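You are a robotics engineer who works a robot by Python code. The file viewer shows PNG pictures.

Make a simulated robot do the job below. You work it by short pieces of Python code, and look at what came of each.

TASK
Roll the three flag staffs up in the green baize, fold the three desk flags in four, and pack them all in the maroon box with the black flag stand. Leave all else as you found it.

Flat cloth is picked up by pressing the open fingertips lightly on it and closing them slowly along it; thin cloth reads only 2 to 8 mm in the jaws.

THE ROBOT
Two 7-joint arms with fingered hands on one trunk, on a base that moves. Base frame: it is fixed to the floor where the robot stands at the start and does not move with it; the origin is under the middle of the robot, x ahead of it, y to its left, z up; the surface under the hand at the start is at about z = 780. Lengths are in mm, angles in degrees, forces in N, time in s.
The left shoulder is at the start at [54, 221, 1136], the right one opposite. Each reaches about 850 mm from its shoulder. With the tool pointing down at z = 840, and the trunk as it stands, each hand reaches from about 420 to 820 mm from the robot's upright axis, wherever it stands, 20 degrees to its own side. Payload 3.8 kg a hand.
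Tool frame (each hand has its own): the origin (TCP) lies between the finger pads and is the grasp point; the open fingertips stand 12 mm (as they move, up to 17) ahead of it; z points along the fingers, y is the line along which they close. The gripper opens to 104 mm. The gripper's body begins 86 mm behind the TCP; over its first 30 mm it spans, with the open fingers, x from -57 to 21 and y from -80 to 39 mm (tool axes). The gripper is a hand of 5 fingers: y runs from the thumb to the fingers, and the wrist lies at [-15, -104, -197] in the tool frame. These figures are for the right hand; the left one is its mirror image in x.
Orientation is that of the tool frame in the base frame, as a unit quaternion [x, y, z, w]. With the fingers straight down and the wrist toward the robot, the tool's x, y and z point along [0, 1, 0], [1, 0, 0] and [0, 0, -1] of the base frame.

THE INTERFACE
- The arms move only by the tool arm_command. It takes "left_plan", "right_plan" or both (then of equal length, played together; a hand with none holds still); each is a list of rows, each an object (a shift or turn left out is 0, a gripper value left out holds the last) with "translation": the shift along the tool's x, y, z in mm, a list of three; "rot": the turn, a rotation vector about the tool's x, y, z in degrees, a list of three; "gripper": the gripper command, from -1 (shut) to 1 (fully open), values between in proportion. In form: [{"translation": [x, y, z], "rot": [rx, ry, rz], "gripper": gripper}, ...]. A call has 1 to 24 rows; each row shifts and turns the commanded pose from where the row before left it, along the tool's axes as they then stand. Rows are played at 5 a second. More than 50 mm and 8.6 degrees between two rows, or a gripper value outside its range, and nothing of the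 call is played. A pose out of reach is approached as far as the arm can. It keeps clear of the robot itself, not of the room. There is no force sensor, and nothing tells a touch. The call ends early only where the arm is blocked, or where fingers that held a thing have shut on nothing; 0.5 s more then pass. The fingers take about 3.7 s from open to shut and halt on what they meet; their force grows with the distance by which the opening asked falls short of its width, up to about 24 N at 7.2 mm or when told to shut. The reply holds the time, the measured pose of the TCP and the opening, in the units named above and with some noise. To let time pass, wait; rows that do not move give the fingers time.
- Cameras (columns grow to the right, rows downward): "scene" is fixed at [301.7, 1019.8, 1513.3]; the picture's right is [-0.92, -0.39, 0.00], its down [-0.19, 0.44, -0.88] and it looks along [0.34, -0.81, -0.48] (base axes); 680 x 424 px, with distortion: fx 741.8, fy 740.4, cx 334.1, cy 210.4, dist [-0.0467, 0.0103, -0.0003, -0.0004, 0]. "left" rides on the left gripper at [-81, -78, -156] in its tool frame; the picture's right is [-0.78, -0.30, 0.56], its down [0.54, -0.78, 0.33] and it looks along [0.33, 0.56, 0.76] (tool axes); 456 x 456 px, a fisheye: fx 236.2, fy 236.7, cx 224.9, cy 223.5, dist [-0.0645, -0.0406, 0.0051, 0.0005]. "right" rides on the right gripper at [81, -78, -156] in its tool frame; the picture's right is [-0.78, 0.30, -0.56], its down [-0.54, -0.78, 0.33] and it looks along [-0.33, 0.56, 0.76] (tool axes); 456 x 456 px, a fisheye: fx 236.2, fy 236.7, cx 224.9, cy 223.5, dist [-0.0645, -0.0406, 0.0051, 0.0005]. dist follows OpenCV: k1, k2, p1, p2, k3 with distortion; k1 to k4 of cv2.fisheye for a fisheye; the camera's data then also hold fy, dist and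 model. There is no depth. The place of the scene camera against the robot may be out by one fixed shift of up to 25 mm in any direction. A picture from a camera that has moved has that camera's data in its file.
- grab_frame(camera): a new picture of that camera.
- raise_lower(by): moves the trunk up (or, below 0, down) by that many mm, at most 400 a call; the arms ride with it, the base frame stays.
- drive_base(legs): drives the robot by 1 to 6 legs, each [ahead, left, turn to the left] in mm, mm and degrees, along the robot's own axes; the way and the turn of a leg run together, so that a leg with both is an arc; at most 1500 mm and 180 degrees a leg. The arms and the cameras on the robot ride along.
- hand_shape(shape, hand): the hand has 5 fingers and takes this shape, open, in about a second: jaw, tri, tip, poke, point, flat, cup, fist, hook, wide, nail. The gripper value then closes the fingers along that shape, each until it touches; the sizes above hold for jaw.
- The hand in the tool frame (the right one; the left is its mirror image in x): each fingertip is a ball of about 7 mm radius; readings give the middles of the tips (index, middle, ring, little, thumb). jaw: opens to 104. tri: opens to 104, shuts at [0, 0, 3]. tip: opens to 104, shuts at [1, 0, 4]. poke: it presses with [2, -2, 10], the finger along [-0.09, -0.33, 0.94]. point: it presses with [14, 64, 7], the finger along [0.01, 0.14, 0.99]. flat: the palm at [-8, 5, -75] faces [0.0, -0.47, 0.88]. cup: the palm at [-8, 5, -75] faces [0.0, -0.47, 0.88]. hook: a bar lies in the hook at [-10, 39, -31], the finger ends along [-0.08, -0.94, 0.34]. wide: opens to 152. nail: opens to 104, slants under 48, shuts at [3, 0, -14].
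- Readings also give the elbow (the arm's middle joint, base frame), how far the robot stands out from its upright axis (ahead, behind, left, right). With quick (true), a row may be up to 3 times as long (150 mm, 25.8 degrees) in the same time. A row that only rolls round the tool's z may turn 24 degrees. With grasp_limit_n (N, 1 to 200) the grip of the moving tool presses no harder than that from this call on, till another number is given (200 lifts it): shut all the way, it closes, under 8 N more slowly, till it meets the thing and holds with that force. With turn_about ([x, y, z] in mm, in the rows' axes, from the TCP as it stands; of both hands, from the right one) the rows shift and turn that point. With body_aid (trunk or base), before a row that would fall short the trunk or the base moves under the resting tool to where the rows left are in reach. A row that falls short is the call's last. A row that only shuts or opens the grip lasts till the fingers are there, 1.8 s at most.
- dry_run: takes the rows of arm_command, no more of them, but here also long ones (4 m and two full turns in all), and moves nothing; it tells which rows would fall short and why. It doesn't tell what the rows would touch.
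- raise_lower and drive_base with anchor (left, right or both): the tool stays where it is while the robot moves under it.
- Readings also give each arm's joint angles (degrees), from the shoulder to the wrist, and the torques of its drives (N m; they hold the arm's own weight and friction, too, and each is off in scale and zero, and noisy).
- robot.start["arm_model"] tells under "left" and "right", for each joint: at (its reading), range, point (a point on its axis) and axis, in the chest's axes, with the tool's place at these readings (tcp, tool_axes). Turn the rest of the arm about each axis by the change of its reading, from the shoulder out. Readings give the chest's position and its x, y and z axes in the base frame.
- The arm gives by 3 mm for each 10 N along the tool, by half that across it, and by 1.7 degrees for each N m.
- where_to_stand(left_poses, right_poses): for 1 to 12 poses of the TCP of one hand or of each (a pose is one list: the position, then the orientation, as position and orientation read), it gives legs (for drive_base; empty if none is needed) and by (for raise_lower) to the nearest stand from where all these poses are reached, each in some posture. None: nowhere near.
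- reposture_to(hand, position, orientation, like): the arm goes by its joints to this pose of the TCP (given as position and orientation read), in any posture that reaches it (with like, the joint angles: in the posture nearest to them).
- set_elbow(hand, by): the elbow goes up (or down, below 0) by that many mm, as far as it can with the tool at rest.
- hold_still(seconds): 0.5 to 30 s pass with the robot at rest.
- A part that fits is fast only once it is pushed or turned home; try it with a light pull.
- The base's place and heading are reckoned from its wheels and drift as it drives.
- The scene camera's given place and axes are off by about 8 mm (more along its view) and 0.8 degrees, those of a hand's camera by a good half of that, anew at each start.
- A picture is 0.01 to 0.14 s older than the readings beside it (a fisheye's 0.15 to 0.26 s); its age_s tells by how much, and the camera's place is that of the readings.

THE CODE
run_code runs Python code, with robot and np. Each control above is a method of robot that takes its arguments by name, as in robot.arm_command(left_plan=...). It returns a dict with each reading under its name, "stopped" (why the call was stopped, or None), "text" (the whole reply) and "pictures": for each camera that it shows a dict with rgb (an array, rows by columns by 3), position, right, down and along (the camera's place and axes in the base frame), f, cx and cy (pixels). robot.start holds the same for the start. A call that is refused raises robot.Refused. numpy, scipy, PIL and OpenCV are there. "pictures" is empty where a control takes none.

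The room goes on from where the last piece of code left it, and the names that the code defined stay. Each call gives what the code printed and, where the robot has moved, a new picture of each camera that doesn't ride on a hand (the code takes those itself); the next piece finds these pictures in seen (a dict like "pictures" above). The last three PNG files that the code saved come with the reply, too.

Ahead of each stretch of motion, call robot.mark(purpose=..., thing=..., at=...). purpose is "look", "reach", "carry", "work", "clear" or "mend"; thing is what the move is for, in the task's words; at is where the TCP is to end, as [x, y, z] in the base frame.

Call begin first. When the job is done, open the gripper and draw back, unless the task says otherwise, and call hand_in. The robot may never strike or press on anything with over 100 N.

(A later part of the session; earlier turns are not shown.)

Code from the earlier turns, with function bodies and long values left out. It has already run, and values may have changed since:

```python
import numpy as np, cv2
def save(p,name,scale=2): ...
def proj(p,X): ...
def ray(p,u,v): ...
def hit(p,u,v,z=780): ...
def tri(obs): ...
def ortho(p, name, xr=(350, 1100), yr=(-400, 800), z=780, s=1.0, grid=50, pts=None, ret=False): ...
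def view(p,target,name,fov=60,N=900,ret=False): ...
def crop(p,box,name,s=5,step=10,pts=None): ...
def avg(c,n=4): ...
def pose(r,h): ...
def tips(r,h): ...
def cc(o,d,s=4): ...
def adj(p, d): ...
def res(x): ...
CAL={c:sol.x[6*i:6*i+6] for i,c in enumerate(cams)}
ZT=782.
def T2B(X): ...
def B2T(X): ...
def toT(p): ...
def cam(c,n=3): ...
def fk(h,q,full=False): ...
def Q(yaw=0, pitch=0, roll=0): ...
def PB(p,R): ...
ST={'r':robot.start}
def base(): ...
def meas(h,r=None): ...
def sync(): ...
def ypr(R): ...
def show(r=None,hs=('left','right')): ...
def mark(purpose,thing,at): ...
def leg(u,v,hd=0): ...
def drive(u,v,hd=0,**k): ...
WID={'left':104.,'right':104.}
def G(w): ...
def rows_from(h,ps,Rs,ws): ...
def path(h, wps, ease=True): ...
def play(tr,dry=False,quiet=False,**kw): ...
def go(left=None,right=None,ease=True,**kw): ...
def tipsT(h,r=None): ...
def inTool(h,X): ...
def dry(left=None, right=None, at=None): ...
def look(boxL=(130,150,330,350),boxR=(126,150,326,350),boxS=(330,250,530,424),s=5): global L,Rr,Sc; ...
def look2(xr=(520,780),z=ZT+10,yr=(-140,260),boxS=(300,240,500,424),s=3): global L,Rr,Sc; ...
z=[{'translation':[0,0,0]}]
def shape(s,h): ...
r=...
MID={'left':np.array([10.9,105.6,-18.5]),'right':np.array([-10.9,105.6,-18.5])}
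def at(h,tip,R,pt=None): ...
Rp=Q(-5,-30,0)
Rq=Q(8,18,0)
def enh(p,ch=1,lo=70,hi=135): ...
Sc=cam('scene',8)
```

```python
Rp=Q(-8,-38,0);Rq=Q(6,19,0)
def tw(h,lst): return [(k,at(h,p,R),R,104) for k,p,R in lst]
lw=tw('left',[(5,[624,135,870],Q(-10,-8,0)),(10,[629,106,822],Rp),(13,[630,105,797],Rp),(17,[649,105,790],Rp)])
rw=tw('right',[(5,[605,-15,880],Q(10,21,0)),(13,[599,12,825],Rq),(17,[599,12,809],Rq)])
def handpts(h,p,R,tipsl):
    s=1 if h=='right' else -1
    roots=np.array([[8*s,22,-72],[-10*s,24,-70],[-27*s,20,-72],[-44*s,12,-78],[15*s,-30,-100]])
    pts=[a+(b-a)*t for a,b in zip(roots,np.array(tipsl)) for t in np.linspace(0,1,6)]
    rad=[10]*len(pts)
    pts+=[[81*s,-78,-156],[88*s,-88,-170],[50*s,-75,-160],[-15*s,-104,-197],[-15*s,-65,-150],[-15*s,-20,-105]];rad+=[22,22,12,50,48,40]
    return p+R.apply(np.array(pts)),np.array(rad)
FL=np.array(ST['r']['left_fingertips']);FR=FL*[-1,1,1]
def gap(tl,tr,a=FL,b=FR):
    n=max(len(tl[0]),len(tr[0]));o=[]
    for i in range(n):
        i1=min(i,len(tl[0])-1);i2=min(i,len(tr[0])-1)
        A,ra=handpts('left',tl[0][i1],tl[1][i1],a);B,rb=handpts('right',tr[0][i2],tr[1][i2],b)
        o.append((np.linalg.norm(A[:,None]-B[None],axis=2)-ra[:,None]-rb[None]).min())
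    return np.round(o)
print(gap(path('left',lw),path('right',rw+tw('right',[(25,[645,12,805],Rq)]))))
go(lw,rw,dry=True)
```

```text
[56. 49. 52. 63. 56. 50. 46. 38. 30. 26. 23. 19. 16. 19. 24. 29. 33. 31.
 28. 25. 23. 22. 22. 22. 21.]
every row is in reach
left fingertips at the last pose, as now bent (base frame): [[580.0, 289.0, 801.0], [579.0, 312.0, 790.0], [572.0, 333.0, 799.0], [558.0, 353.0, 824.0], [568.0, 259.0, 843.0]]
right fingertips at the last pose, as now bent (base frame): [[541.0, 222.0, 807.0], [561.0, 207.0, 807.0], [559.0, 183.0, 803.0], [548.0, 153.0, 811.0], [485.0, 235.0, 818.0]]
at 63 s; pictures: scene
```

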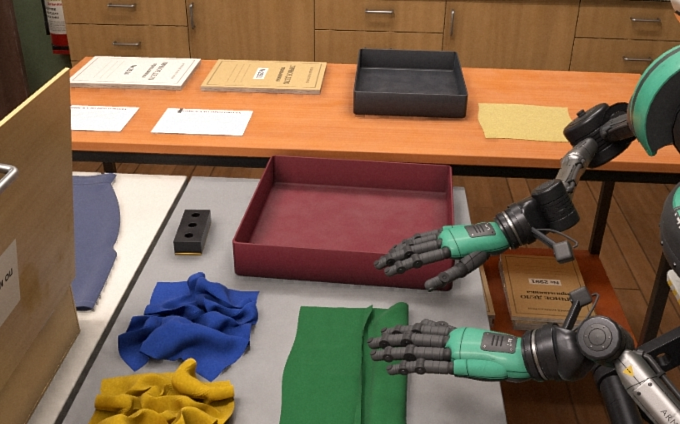

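```python
mark('reach','green baize',at('left',[649,105,790],Rp))
go(lw[:3],tw('right',[(5,[605,-15,880],Q(10,21,0)),(10,[599,12,828],Rq),(13,[599,12,814],Rq)]))
print(tipsT('left').round(1),tipsT('right').round(1))
look((0,0,456,456),(0,0,456,456),(300,240,500,424))
```

```text
t 66.5 stopped None base [107.2  62.6   0. ] chest [ 124.   67. 1142.] bow 8.3
left [535.  107.5 847.8] [ -7.9 -38.1   0.3] err [0.2 0.2 0.4] w 95.9 q [62, 23, -57, 98, 58, -109, 52] elb [395. 377. 981.]
   tips [[-11.8, 96.8, -25.1], [10.9, 105.6, -18.5], [33.9, 97.8, -23.6], [54.6, 75.1, -36.6], [-41.3, 56.4, -47.0]] tq [13.07, -0.11, 6.67, 3.98, -0.21, 0.09, -0.23]
right [504.8  13.5 761.5] [ 6.  19.2  0.1] err [ 0.2  0.4 -0.6] w 95.9 q [21, 41, -64, 130, -24, -73, 71] elb [ 226. -326.  907.]
   tips [[12.7, 95.4, -25.2], [-11.5, 105.2, -19.8], [-33.4, 96.3, -24.3], [-53.7, 74.8, -35.9], [40.4, 57.0, -47.5]] tq [5.29, 1.96, 3.65, 6.01, -0.99, 0.37, -0.07]
[[624.1  83.1 807.8]
 [630.2 105.2 797.2]
 [630.4 128.4 806.1]
 [623.6 150.2 830.4]
 [601.9  56.3 849.8]] [[584.8  34.6 816.7]
 [598.3  11.7 814.8]
 [590.8 -11.1 816.1]
 [568.9 -33.8 819.9]
 [538.6  57.6 825.1]]
at 67 s; pictures: scene, a.png, b.png, c.png
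```

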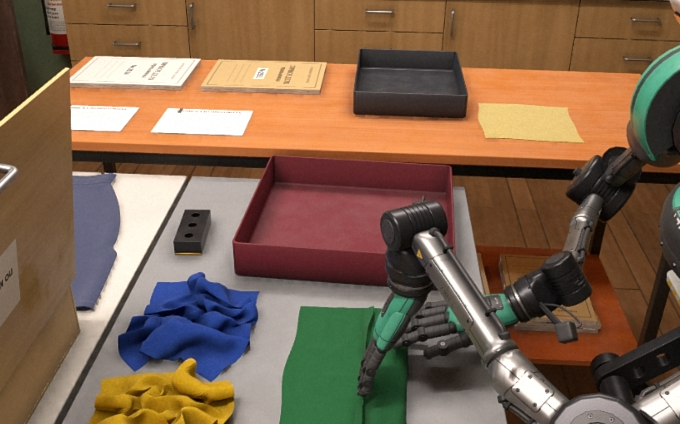

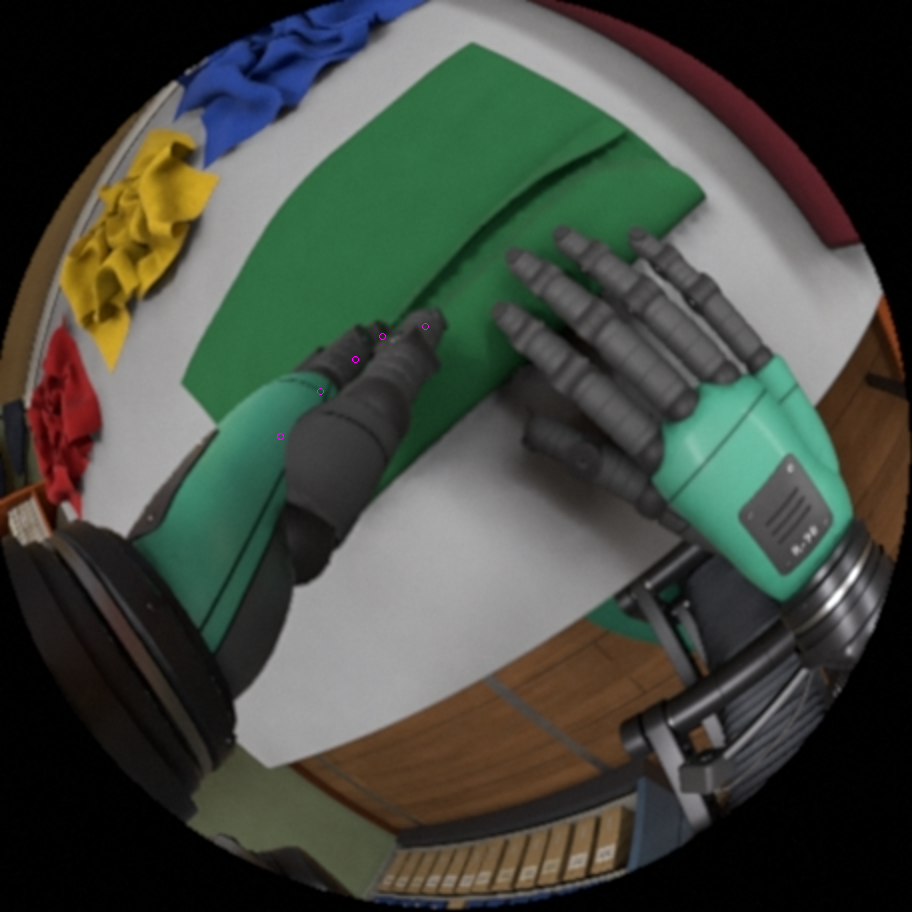

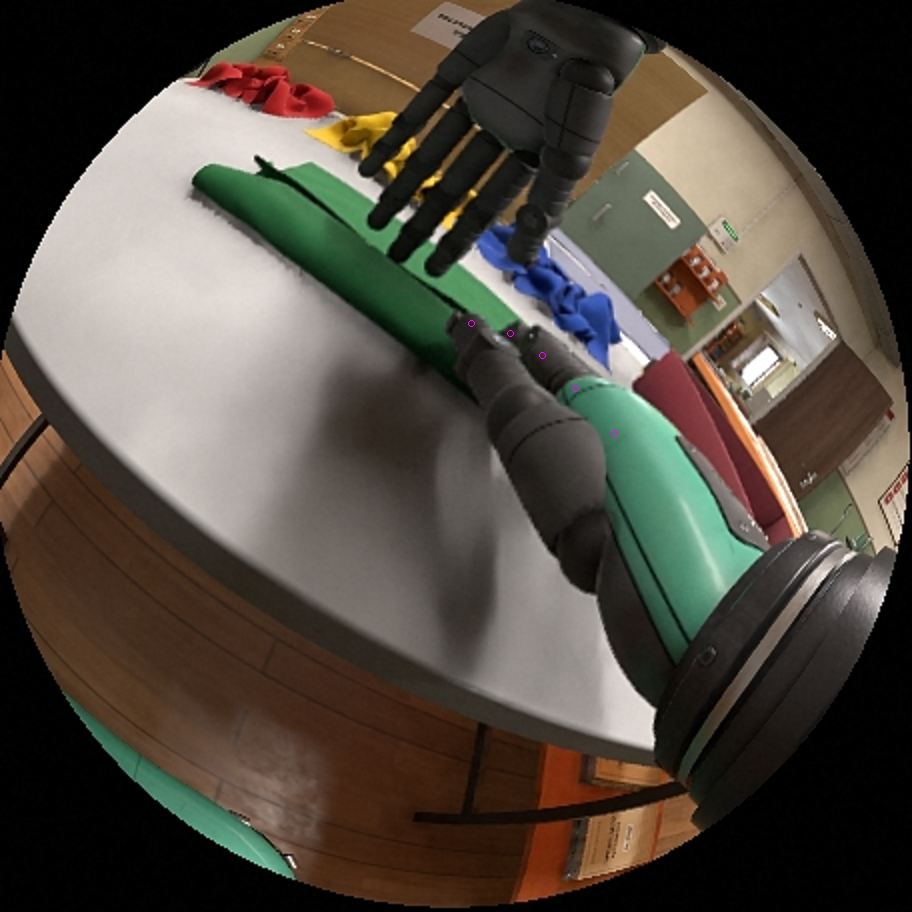

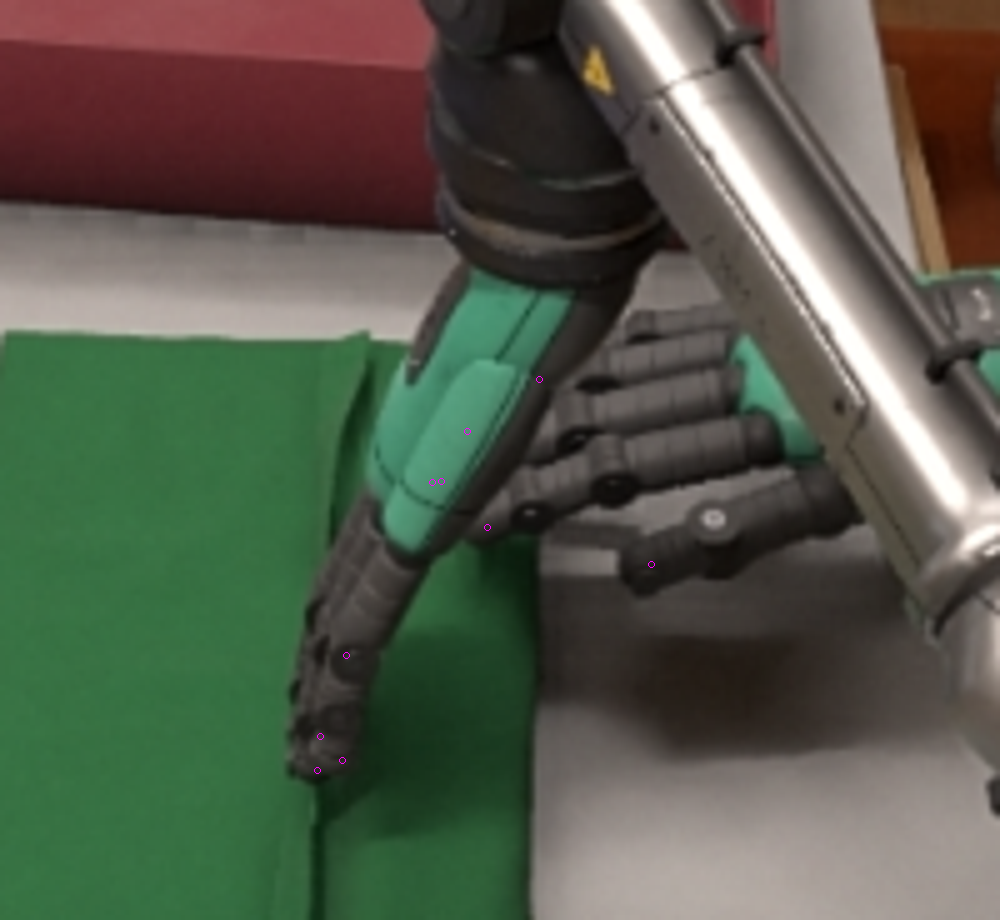

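```python
mark('work','green baize',at('left',[649,105,788.5],Rp))
go(tw('left',[(1,[632,105,795.5],Rp),(4,[647,105,793.5],Rp),(6,[648,105,788],Rp)]),tw('right',[(3,[600,12,812],Rq),(6,[600,12,805],Rq)]))
print(tipsT('left').round(1),tipsT('right').round(1))
look((150,60,370,260),(100,60,320,260),(300,240,500,424))
```

```text
t 68.1 stopped None base [107.1  62.6   0. ] chest [ 123.   67. 1142.] bow 8.3
left [553.2 107.4 838.8] [ -7.9 -38.1   0.3] err [0.4 0.  0.4] w 95.9 q [68, 24, -64, 93, 62, -103, 52] elb [ 407.  382. 1003.]
   tips [[-11.8, 96.8, -25.1], [10.9, 105.6, -18.5], [33.9, 97.8, -23.6], [54.6, 75.1, -36.6], [-41.3, 56.4, -47.0]] tq [13.87, 0.27, 6.94, 3.61, -0.18, 0.08, -0.15]
right [505.9  13.9 752.4] [ 6.  19.2  0.1] err [ 0.4  0.9 -0.7] w 95.9 q [21, 41, -65, 128, -25, -72, 72] elb [ 224. -324.  905.]
   tips [[12.7, 95.4, -25.2], [-11.5, 105.2, -19.8], [-33.4, 96.3, -24.3], [-53.7, 74.8, -35.9], [40.4, 57.0, -47.5]] tq [5.28, 1.33, 3.6, 5.63, -0.99, 0.38, -0.04]
[[642.3  82.9 798.8]
 [648.3 105.1 788.2]
 [648.6 128.2 797.1]
 [641.8 150.  821.4]
 [620.   56.2 840.8]] [[585.9  35.1 807.6]
 [599.4  12.2 805.7]
 [591.9 -10.7 807. ]
 [570.1 -33.4 810.8]
 [539.7  58.  816. ]]
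at 68 s; pictures: scene, a.png, b.png, c.png
```

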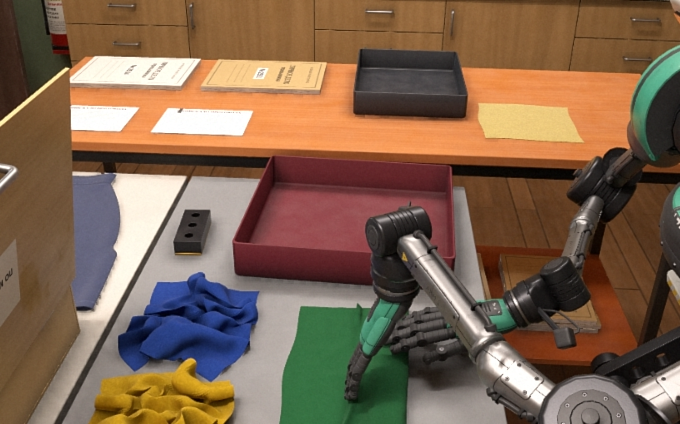

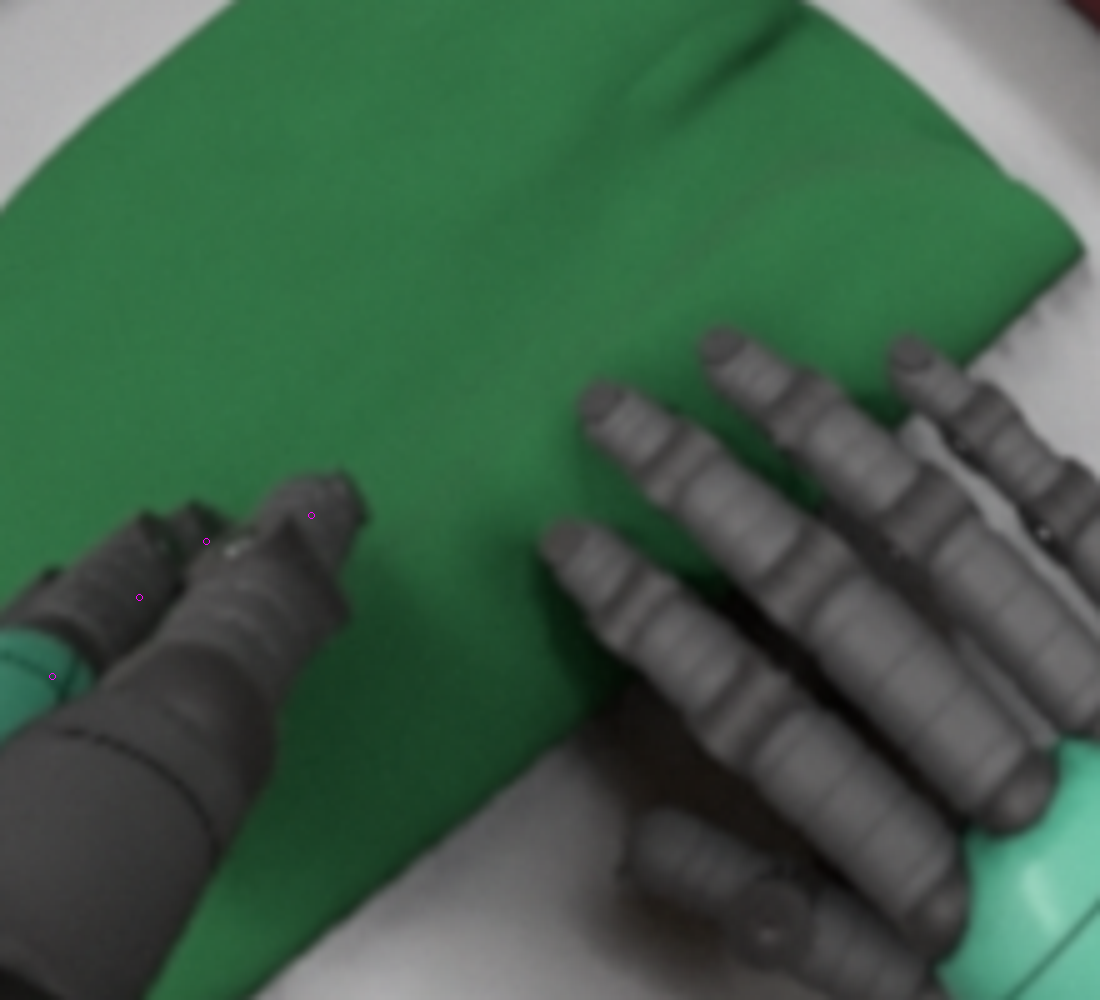

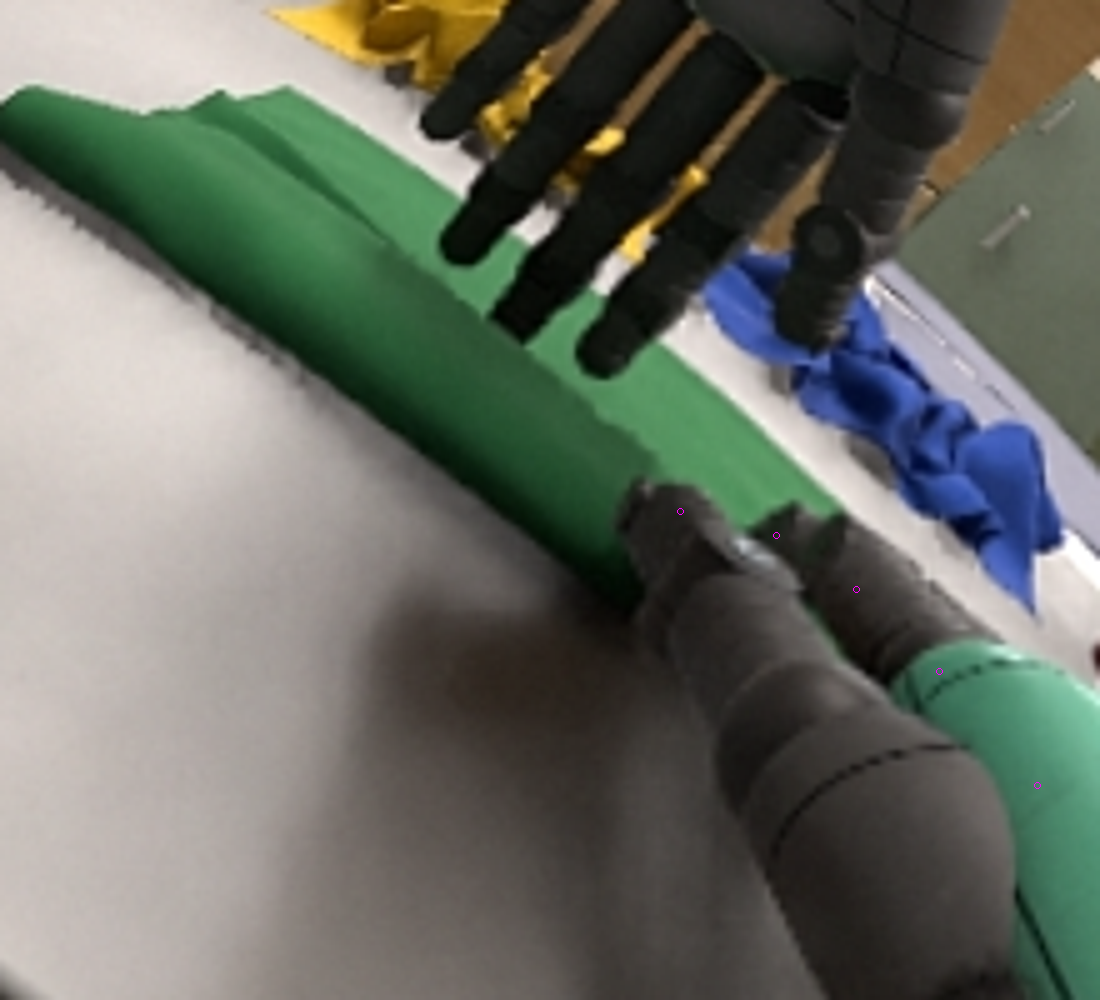

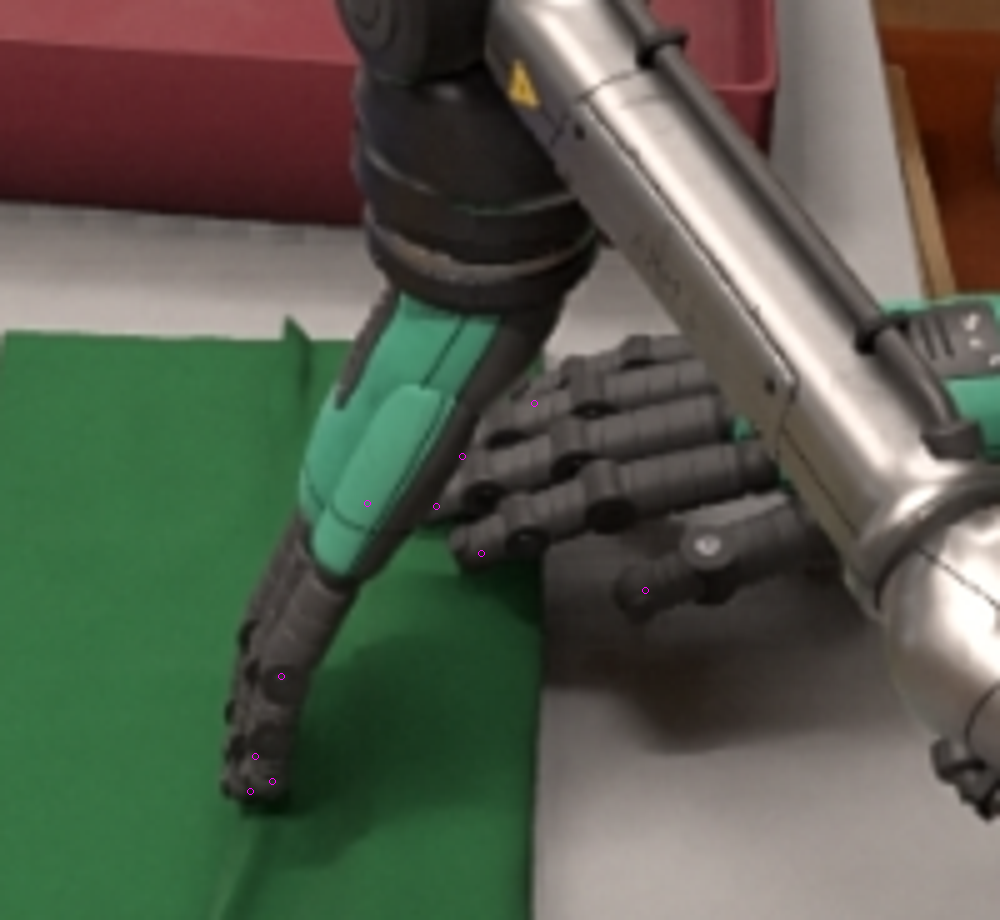

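```python
go(tw('left',[(2,[648,105,784],Rp)]),tw('right',[(2,[601,12,800.5],Rq)]),ease=False)
print(tipsT('left').round(1),tipsT('right').round(1))
look((150,60,370,260),(100,60,320,260),(300,240,500,424))
```

```text
t 69.0 stopped None base [107.1  62.6   0. ] chest [ 122.   67. 1142.] bow 8.3
left [553.2 107.8 836.9] [ -7.8 -37.2   0.5] err [0.4 0.4 2.5] w 95.9 q [67, 24, -64, 94, 62, -102, 52] elb [ 407.  383. 1002.]
   tips [[-11.8, 96.8, -25.1], [9.8, 106.6, -20.2], [33.9, 97.8, -23.6], [54.6, 75.1, -36.6], [-41.3, 56.4, -47.0]] tq [12.05, 0.12, 5.65, 2.21, 0.0, 0.02, -0.26]
right [505.6  13.8 749. ] [ 6.  19.4  0.1] err [-1.   0.8  0.4] w 95.9 q [22, 41, -66, 128, -25, -72, 73] elb [ 226. -326.  907.]
   tips [[12.8, 97.0, -26.1], [-10.9, 109.0, -20.8], [-33.0, 97.8, -24.6], [-53.7, 74.8, -35.9], [40.4, 57.0, -47.5]] tq [5.15, 1.57, 3.16, 4.87, -0.27, 0.12, -0.14]
[[643.   83.4 798.3]
 [650.8 104.1 788.7]
 [649.3 128.6 796.8]
 [642.1 150.4 821. ]
 [620.   56.6 840. ]] [[586.5  35.2 805.9]
 [602.   13.  804.9]
 [592.6 -10.3 804.7]
 [569.5 -33.5 807.7]
 [539.1  57.9 812.8]]
at 70 s; pictures: scene, a.png, b.png, c.png
```

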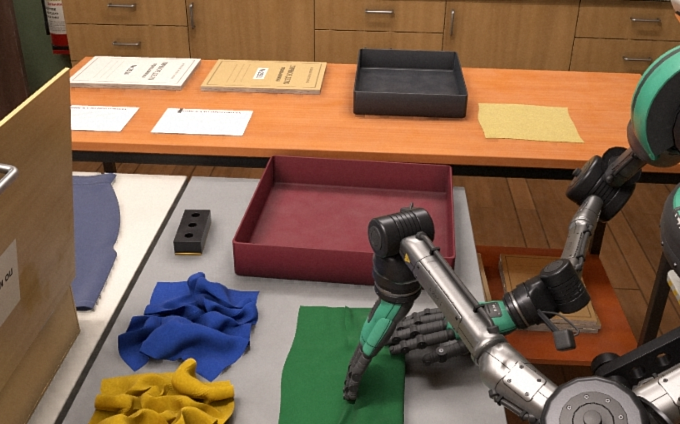

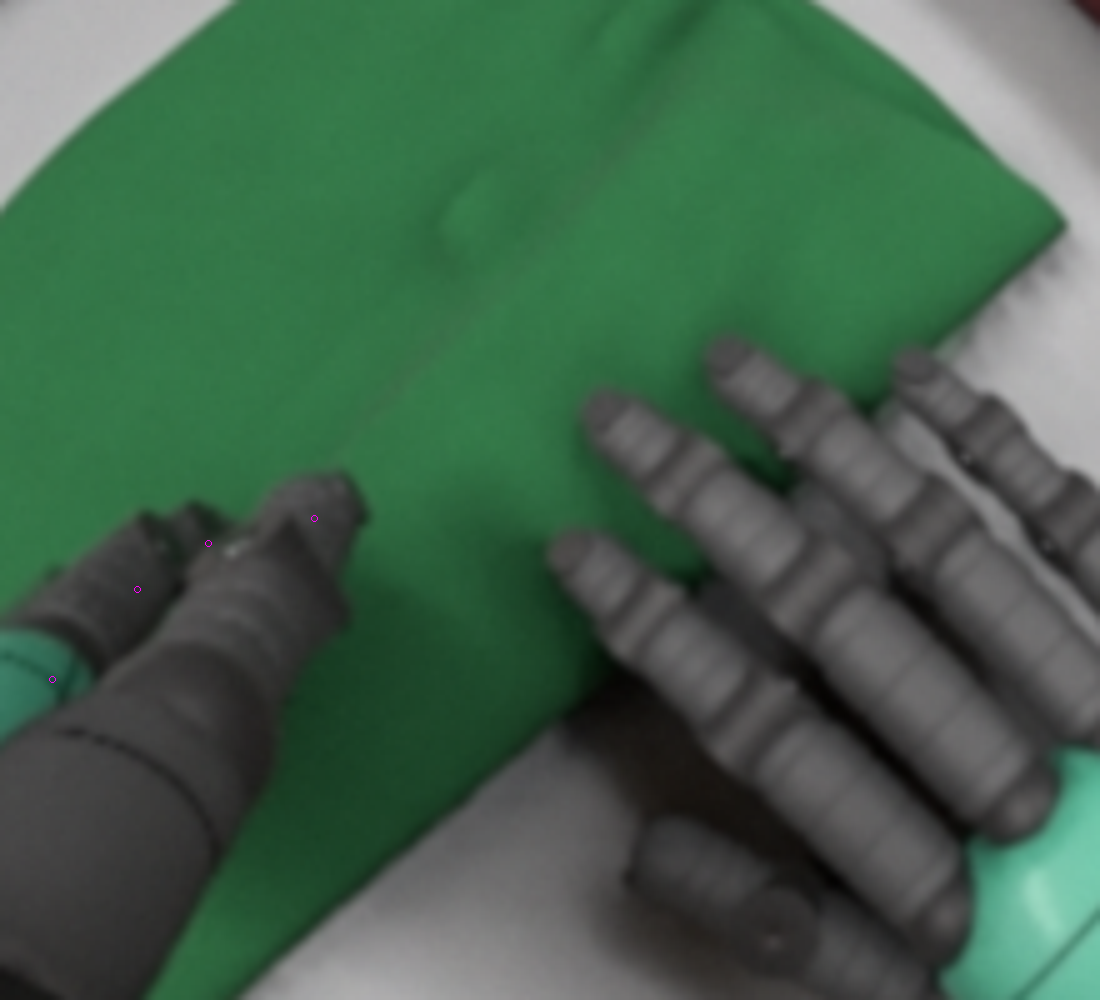

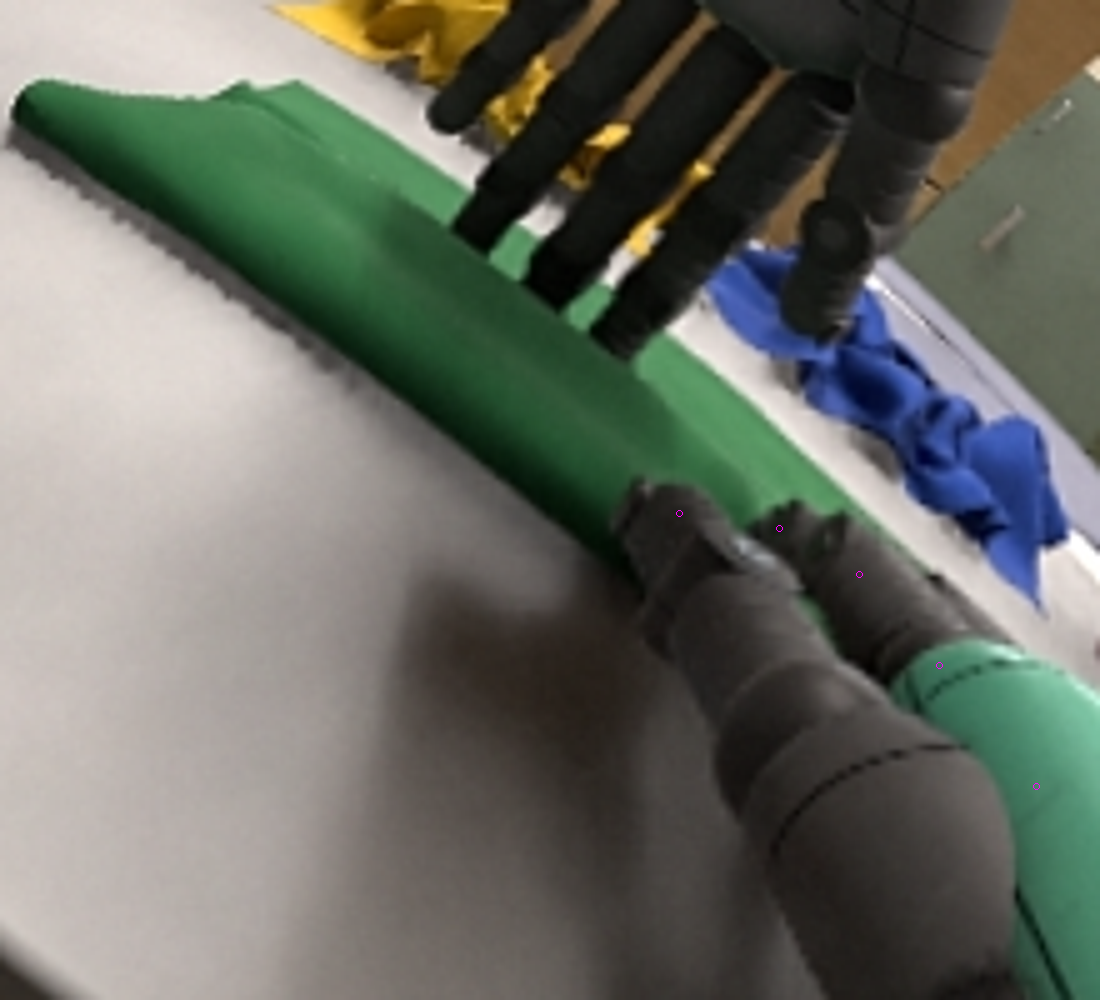

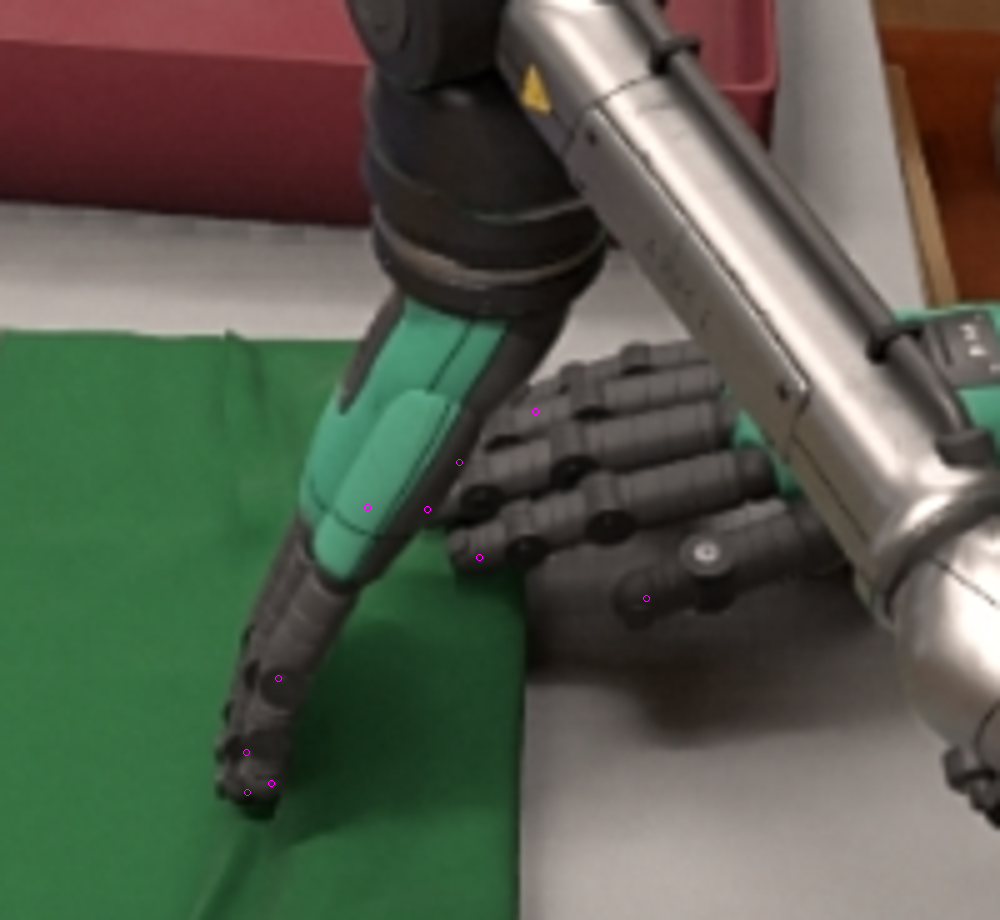

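```python
Sc=cam('scene',8);L=cam('left',8);Rr=cam('right',8)
ortho(enh(Sc),'a.png',xr=(540,760),yr=(-140,200),z=ZT+8,s=4,grid=10)
ortho(enh(L,1,80,130),'b.png',xr=(540,760),yr=(-140,260),z=ZT+12,s=3.5,grid=10)
view(Rr,[620,110,795],'c.png',fov=60,N=1100)
```

```text
at 75 s; pictures: a.png, b.png, c.png
```

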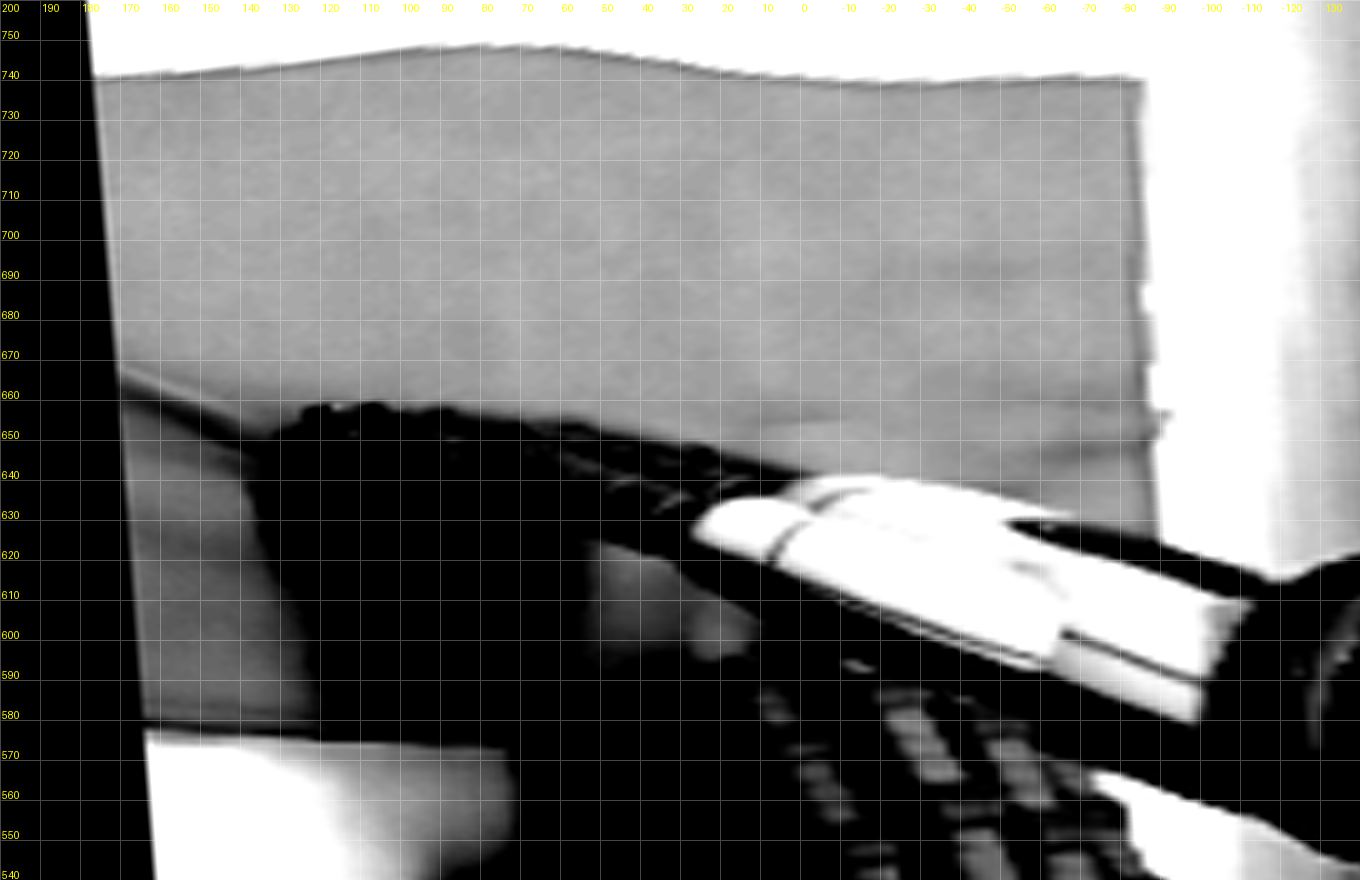

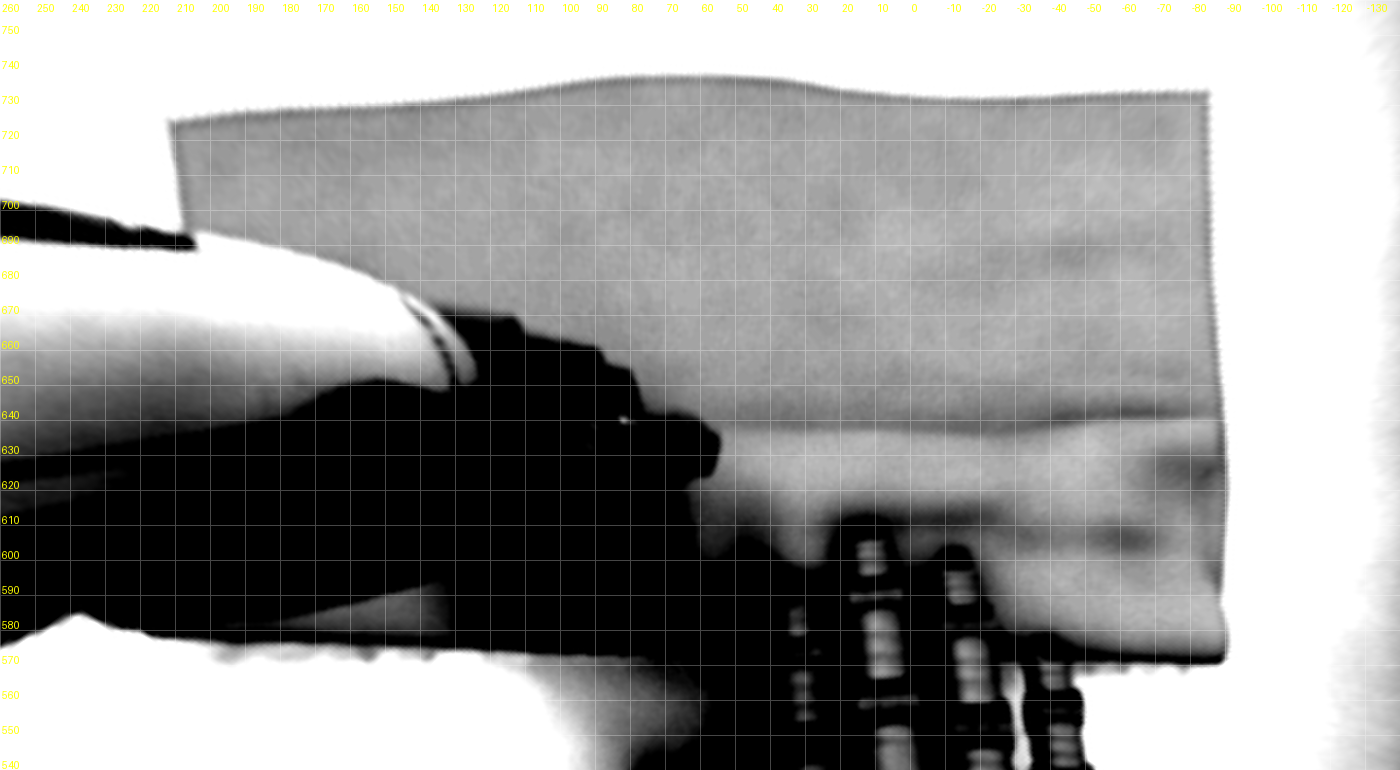

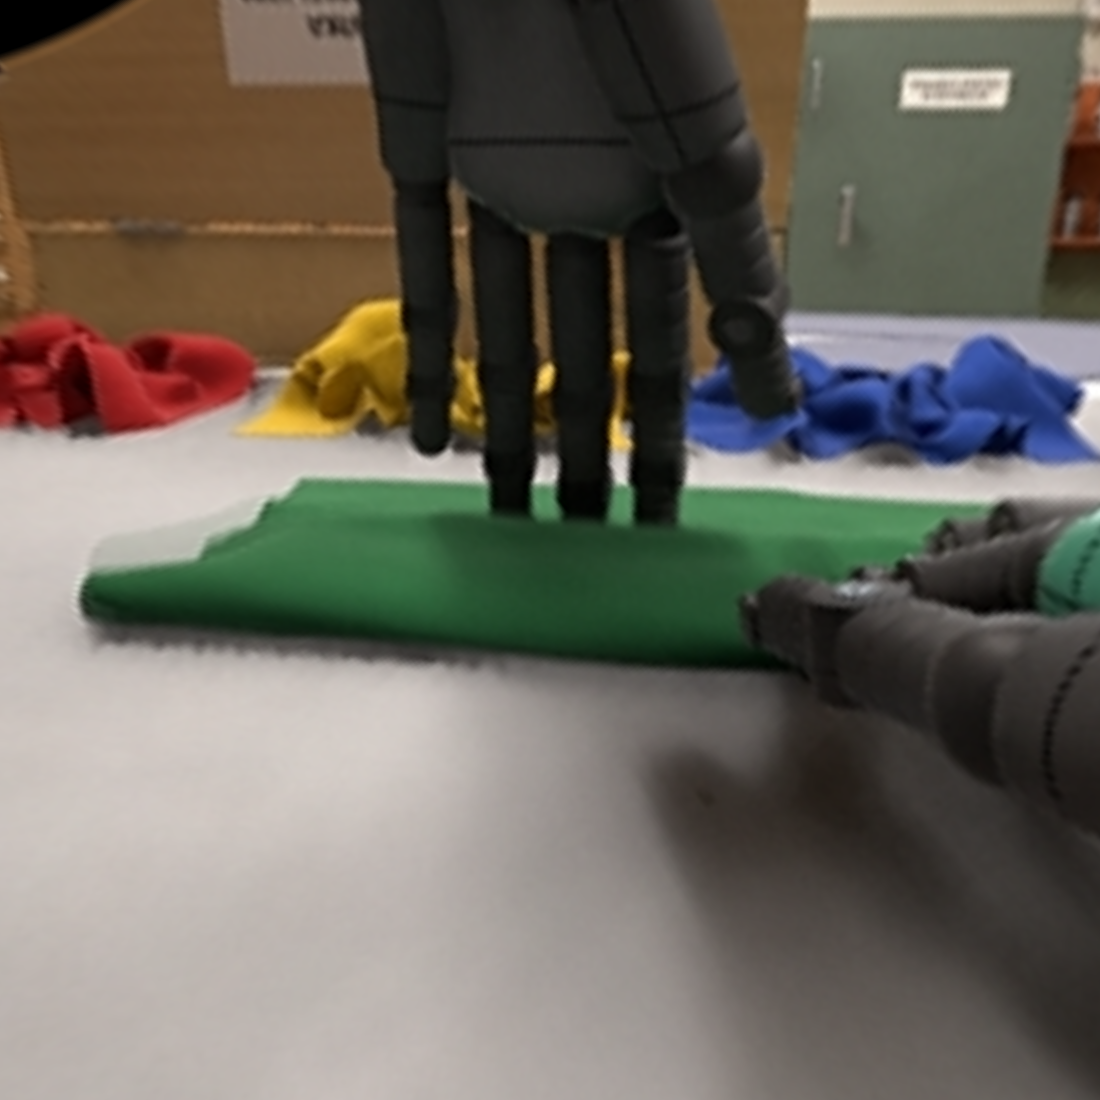

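```python
mark('reach','green baize',[722,200,794])
lw=tw('left',[(2,[650,105,798],Rp),(4,[660,112,825],Rp)])+[(12,[700,195,850],Q(0,5,-5),104)]
rw=tw('right',[(2,[601,12,813],Rq),(5,[615,5,850],Rq)])+[(12,[700,-60,850],Q(0,4,5),104)]
print(gap(path('left',lw),path('right',rw)))
go(lw,rw)
shape('jaw','left');shape('jaw','right');sync()
def cam(c,n=1): return toT(adj(avg(c,n),CAL[c]))
go([(10,[718,198,825],Q(0,5,-5),40),(13,[719,200,815],None,28)],[(10,[720,-66,827],Q(0,4,5),40),(13,[721,-68,817],None,28)])
look2(xr=(540,820),z=ZT+2)
```

```text
[33. 34. 39. 42. 50. 63. 81. 95. 71. 52. 55. 65.]
t 78.1 stopped None base [107.1  62.6   0. ] chest [ 123.   67. 1142.] bow 8.3
left [700.1 195.8 849.8] [ 0.1  5.1 -4.6] err [ 0.1  0.8 -0.2] w 95.9 q [62, 43, -62, 103, 33, -68, 58] elb [ 357.  469. 1010.]
   tips [[-11.1, 96.4, -24.9], [10.7, 105.7, -19.3], [33.9, 97.8, -23.6], [54.6, 75.1, -36.6], [-41.3, 56.4, -47.0]] tq [13.38, 2.8, 7.94, 3.54, -0.74, 0.56, -0.15]
right [699.4 -60.8 850.2] [-0.3  3.9  5. ] err [-0.6 -0.8  0.2] w 0.0 q [50, 35, -45, 102, 27, -75, 47] elb [ 342. -305.  959.]
   tips [[10.5, 93.7, -21.1], [-11.0, 103.3, -14.7], [-32.4, 96.4, -24.3], [-53.7, 74.8, -35.9], [40.4, 57.0, -47.5]] tq [12.84, 2.58, 6.72, 4.22, -0.47, 0.72, -0.1]
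t 83.1 stopped None base [107.1  62.6   0. ] chest [ 123.   67. 1142.] bow 8.3
left [718.5 199.1 815.5] [ 0.1  5.1 -5.1] err [-0.5 -0.9  0.5] w 28.5 q [60, 41, -63, 96, 32, -62, 57] elb [359. 459. 999.]
   tips [[-5.4, 20.2, 3.8], [10.7, 21.2, 4.4], [28.0, 22.2, -0.8], [42.5, 24.1, -12.2], [-0.3, -21.6, 1.9]] tq [13.91, 2.88, 7.85, 3.76, -0.59, 0.42, -0.19]
right [721.3 -67.5 816.6] [0.1 4.  5.1] err [ 0.3  0.5 -0.4] w 27.7 q [49, 33, -46, 95, 27, -68, 44] elb [ 344. -296.  954.]
   tips [[6.1, 20.4, 4.4], [-11.4, 19.8, 3.7], [-28.1, 22.3, -0.4], [-43.2, 23.0, -12.2], [-0.2, -22.5, 2.5]] tq [13.42, 1.76, 6.38, 4.11, -0.46, 0.71, -0.07]
at 83 s; pictures: scene, a.png, b.png, c.png
```

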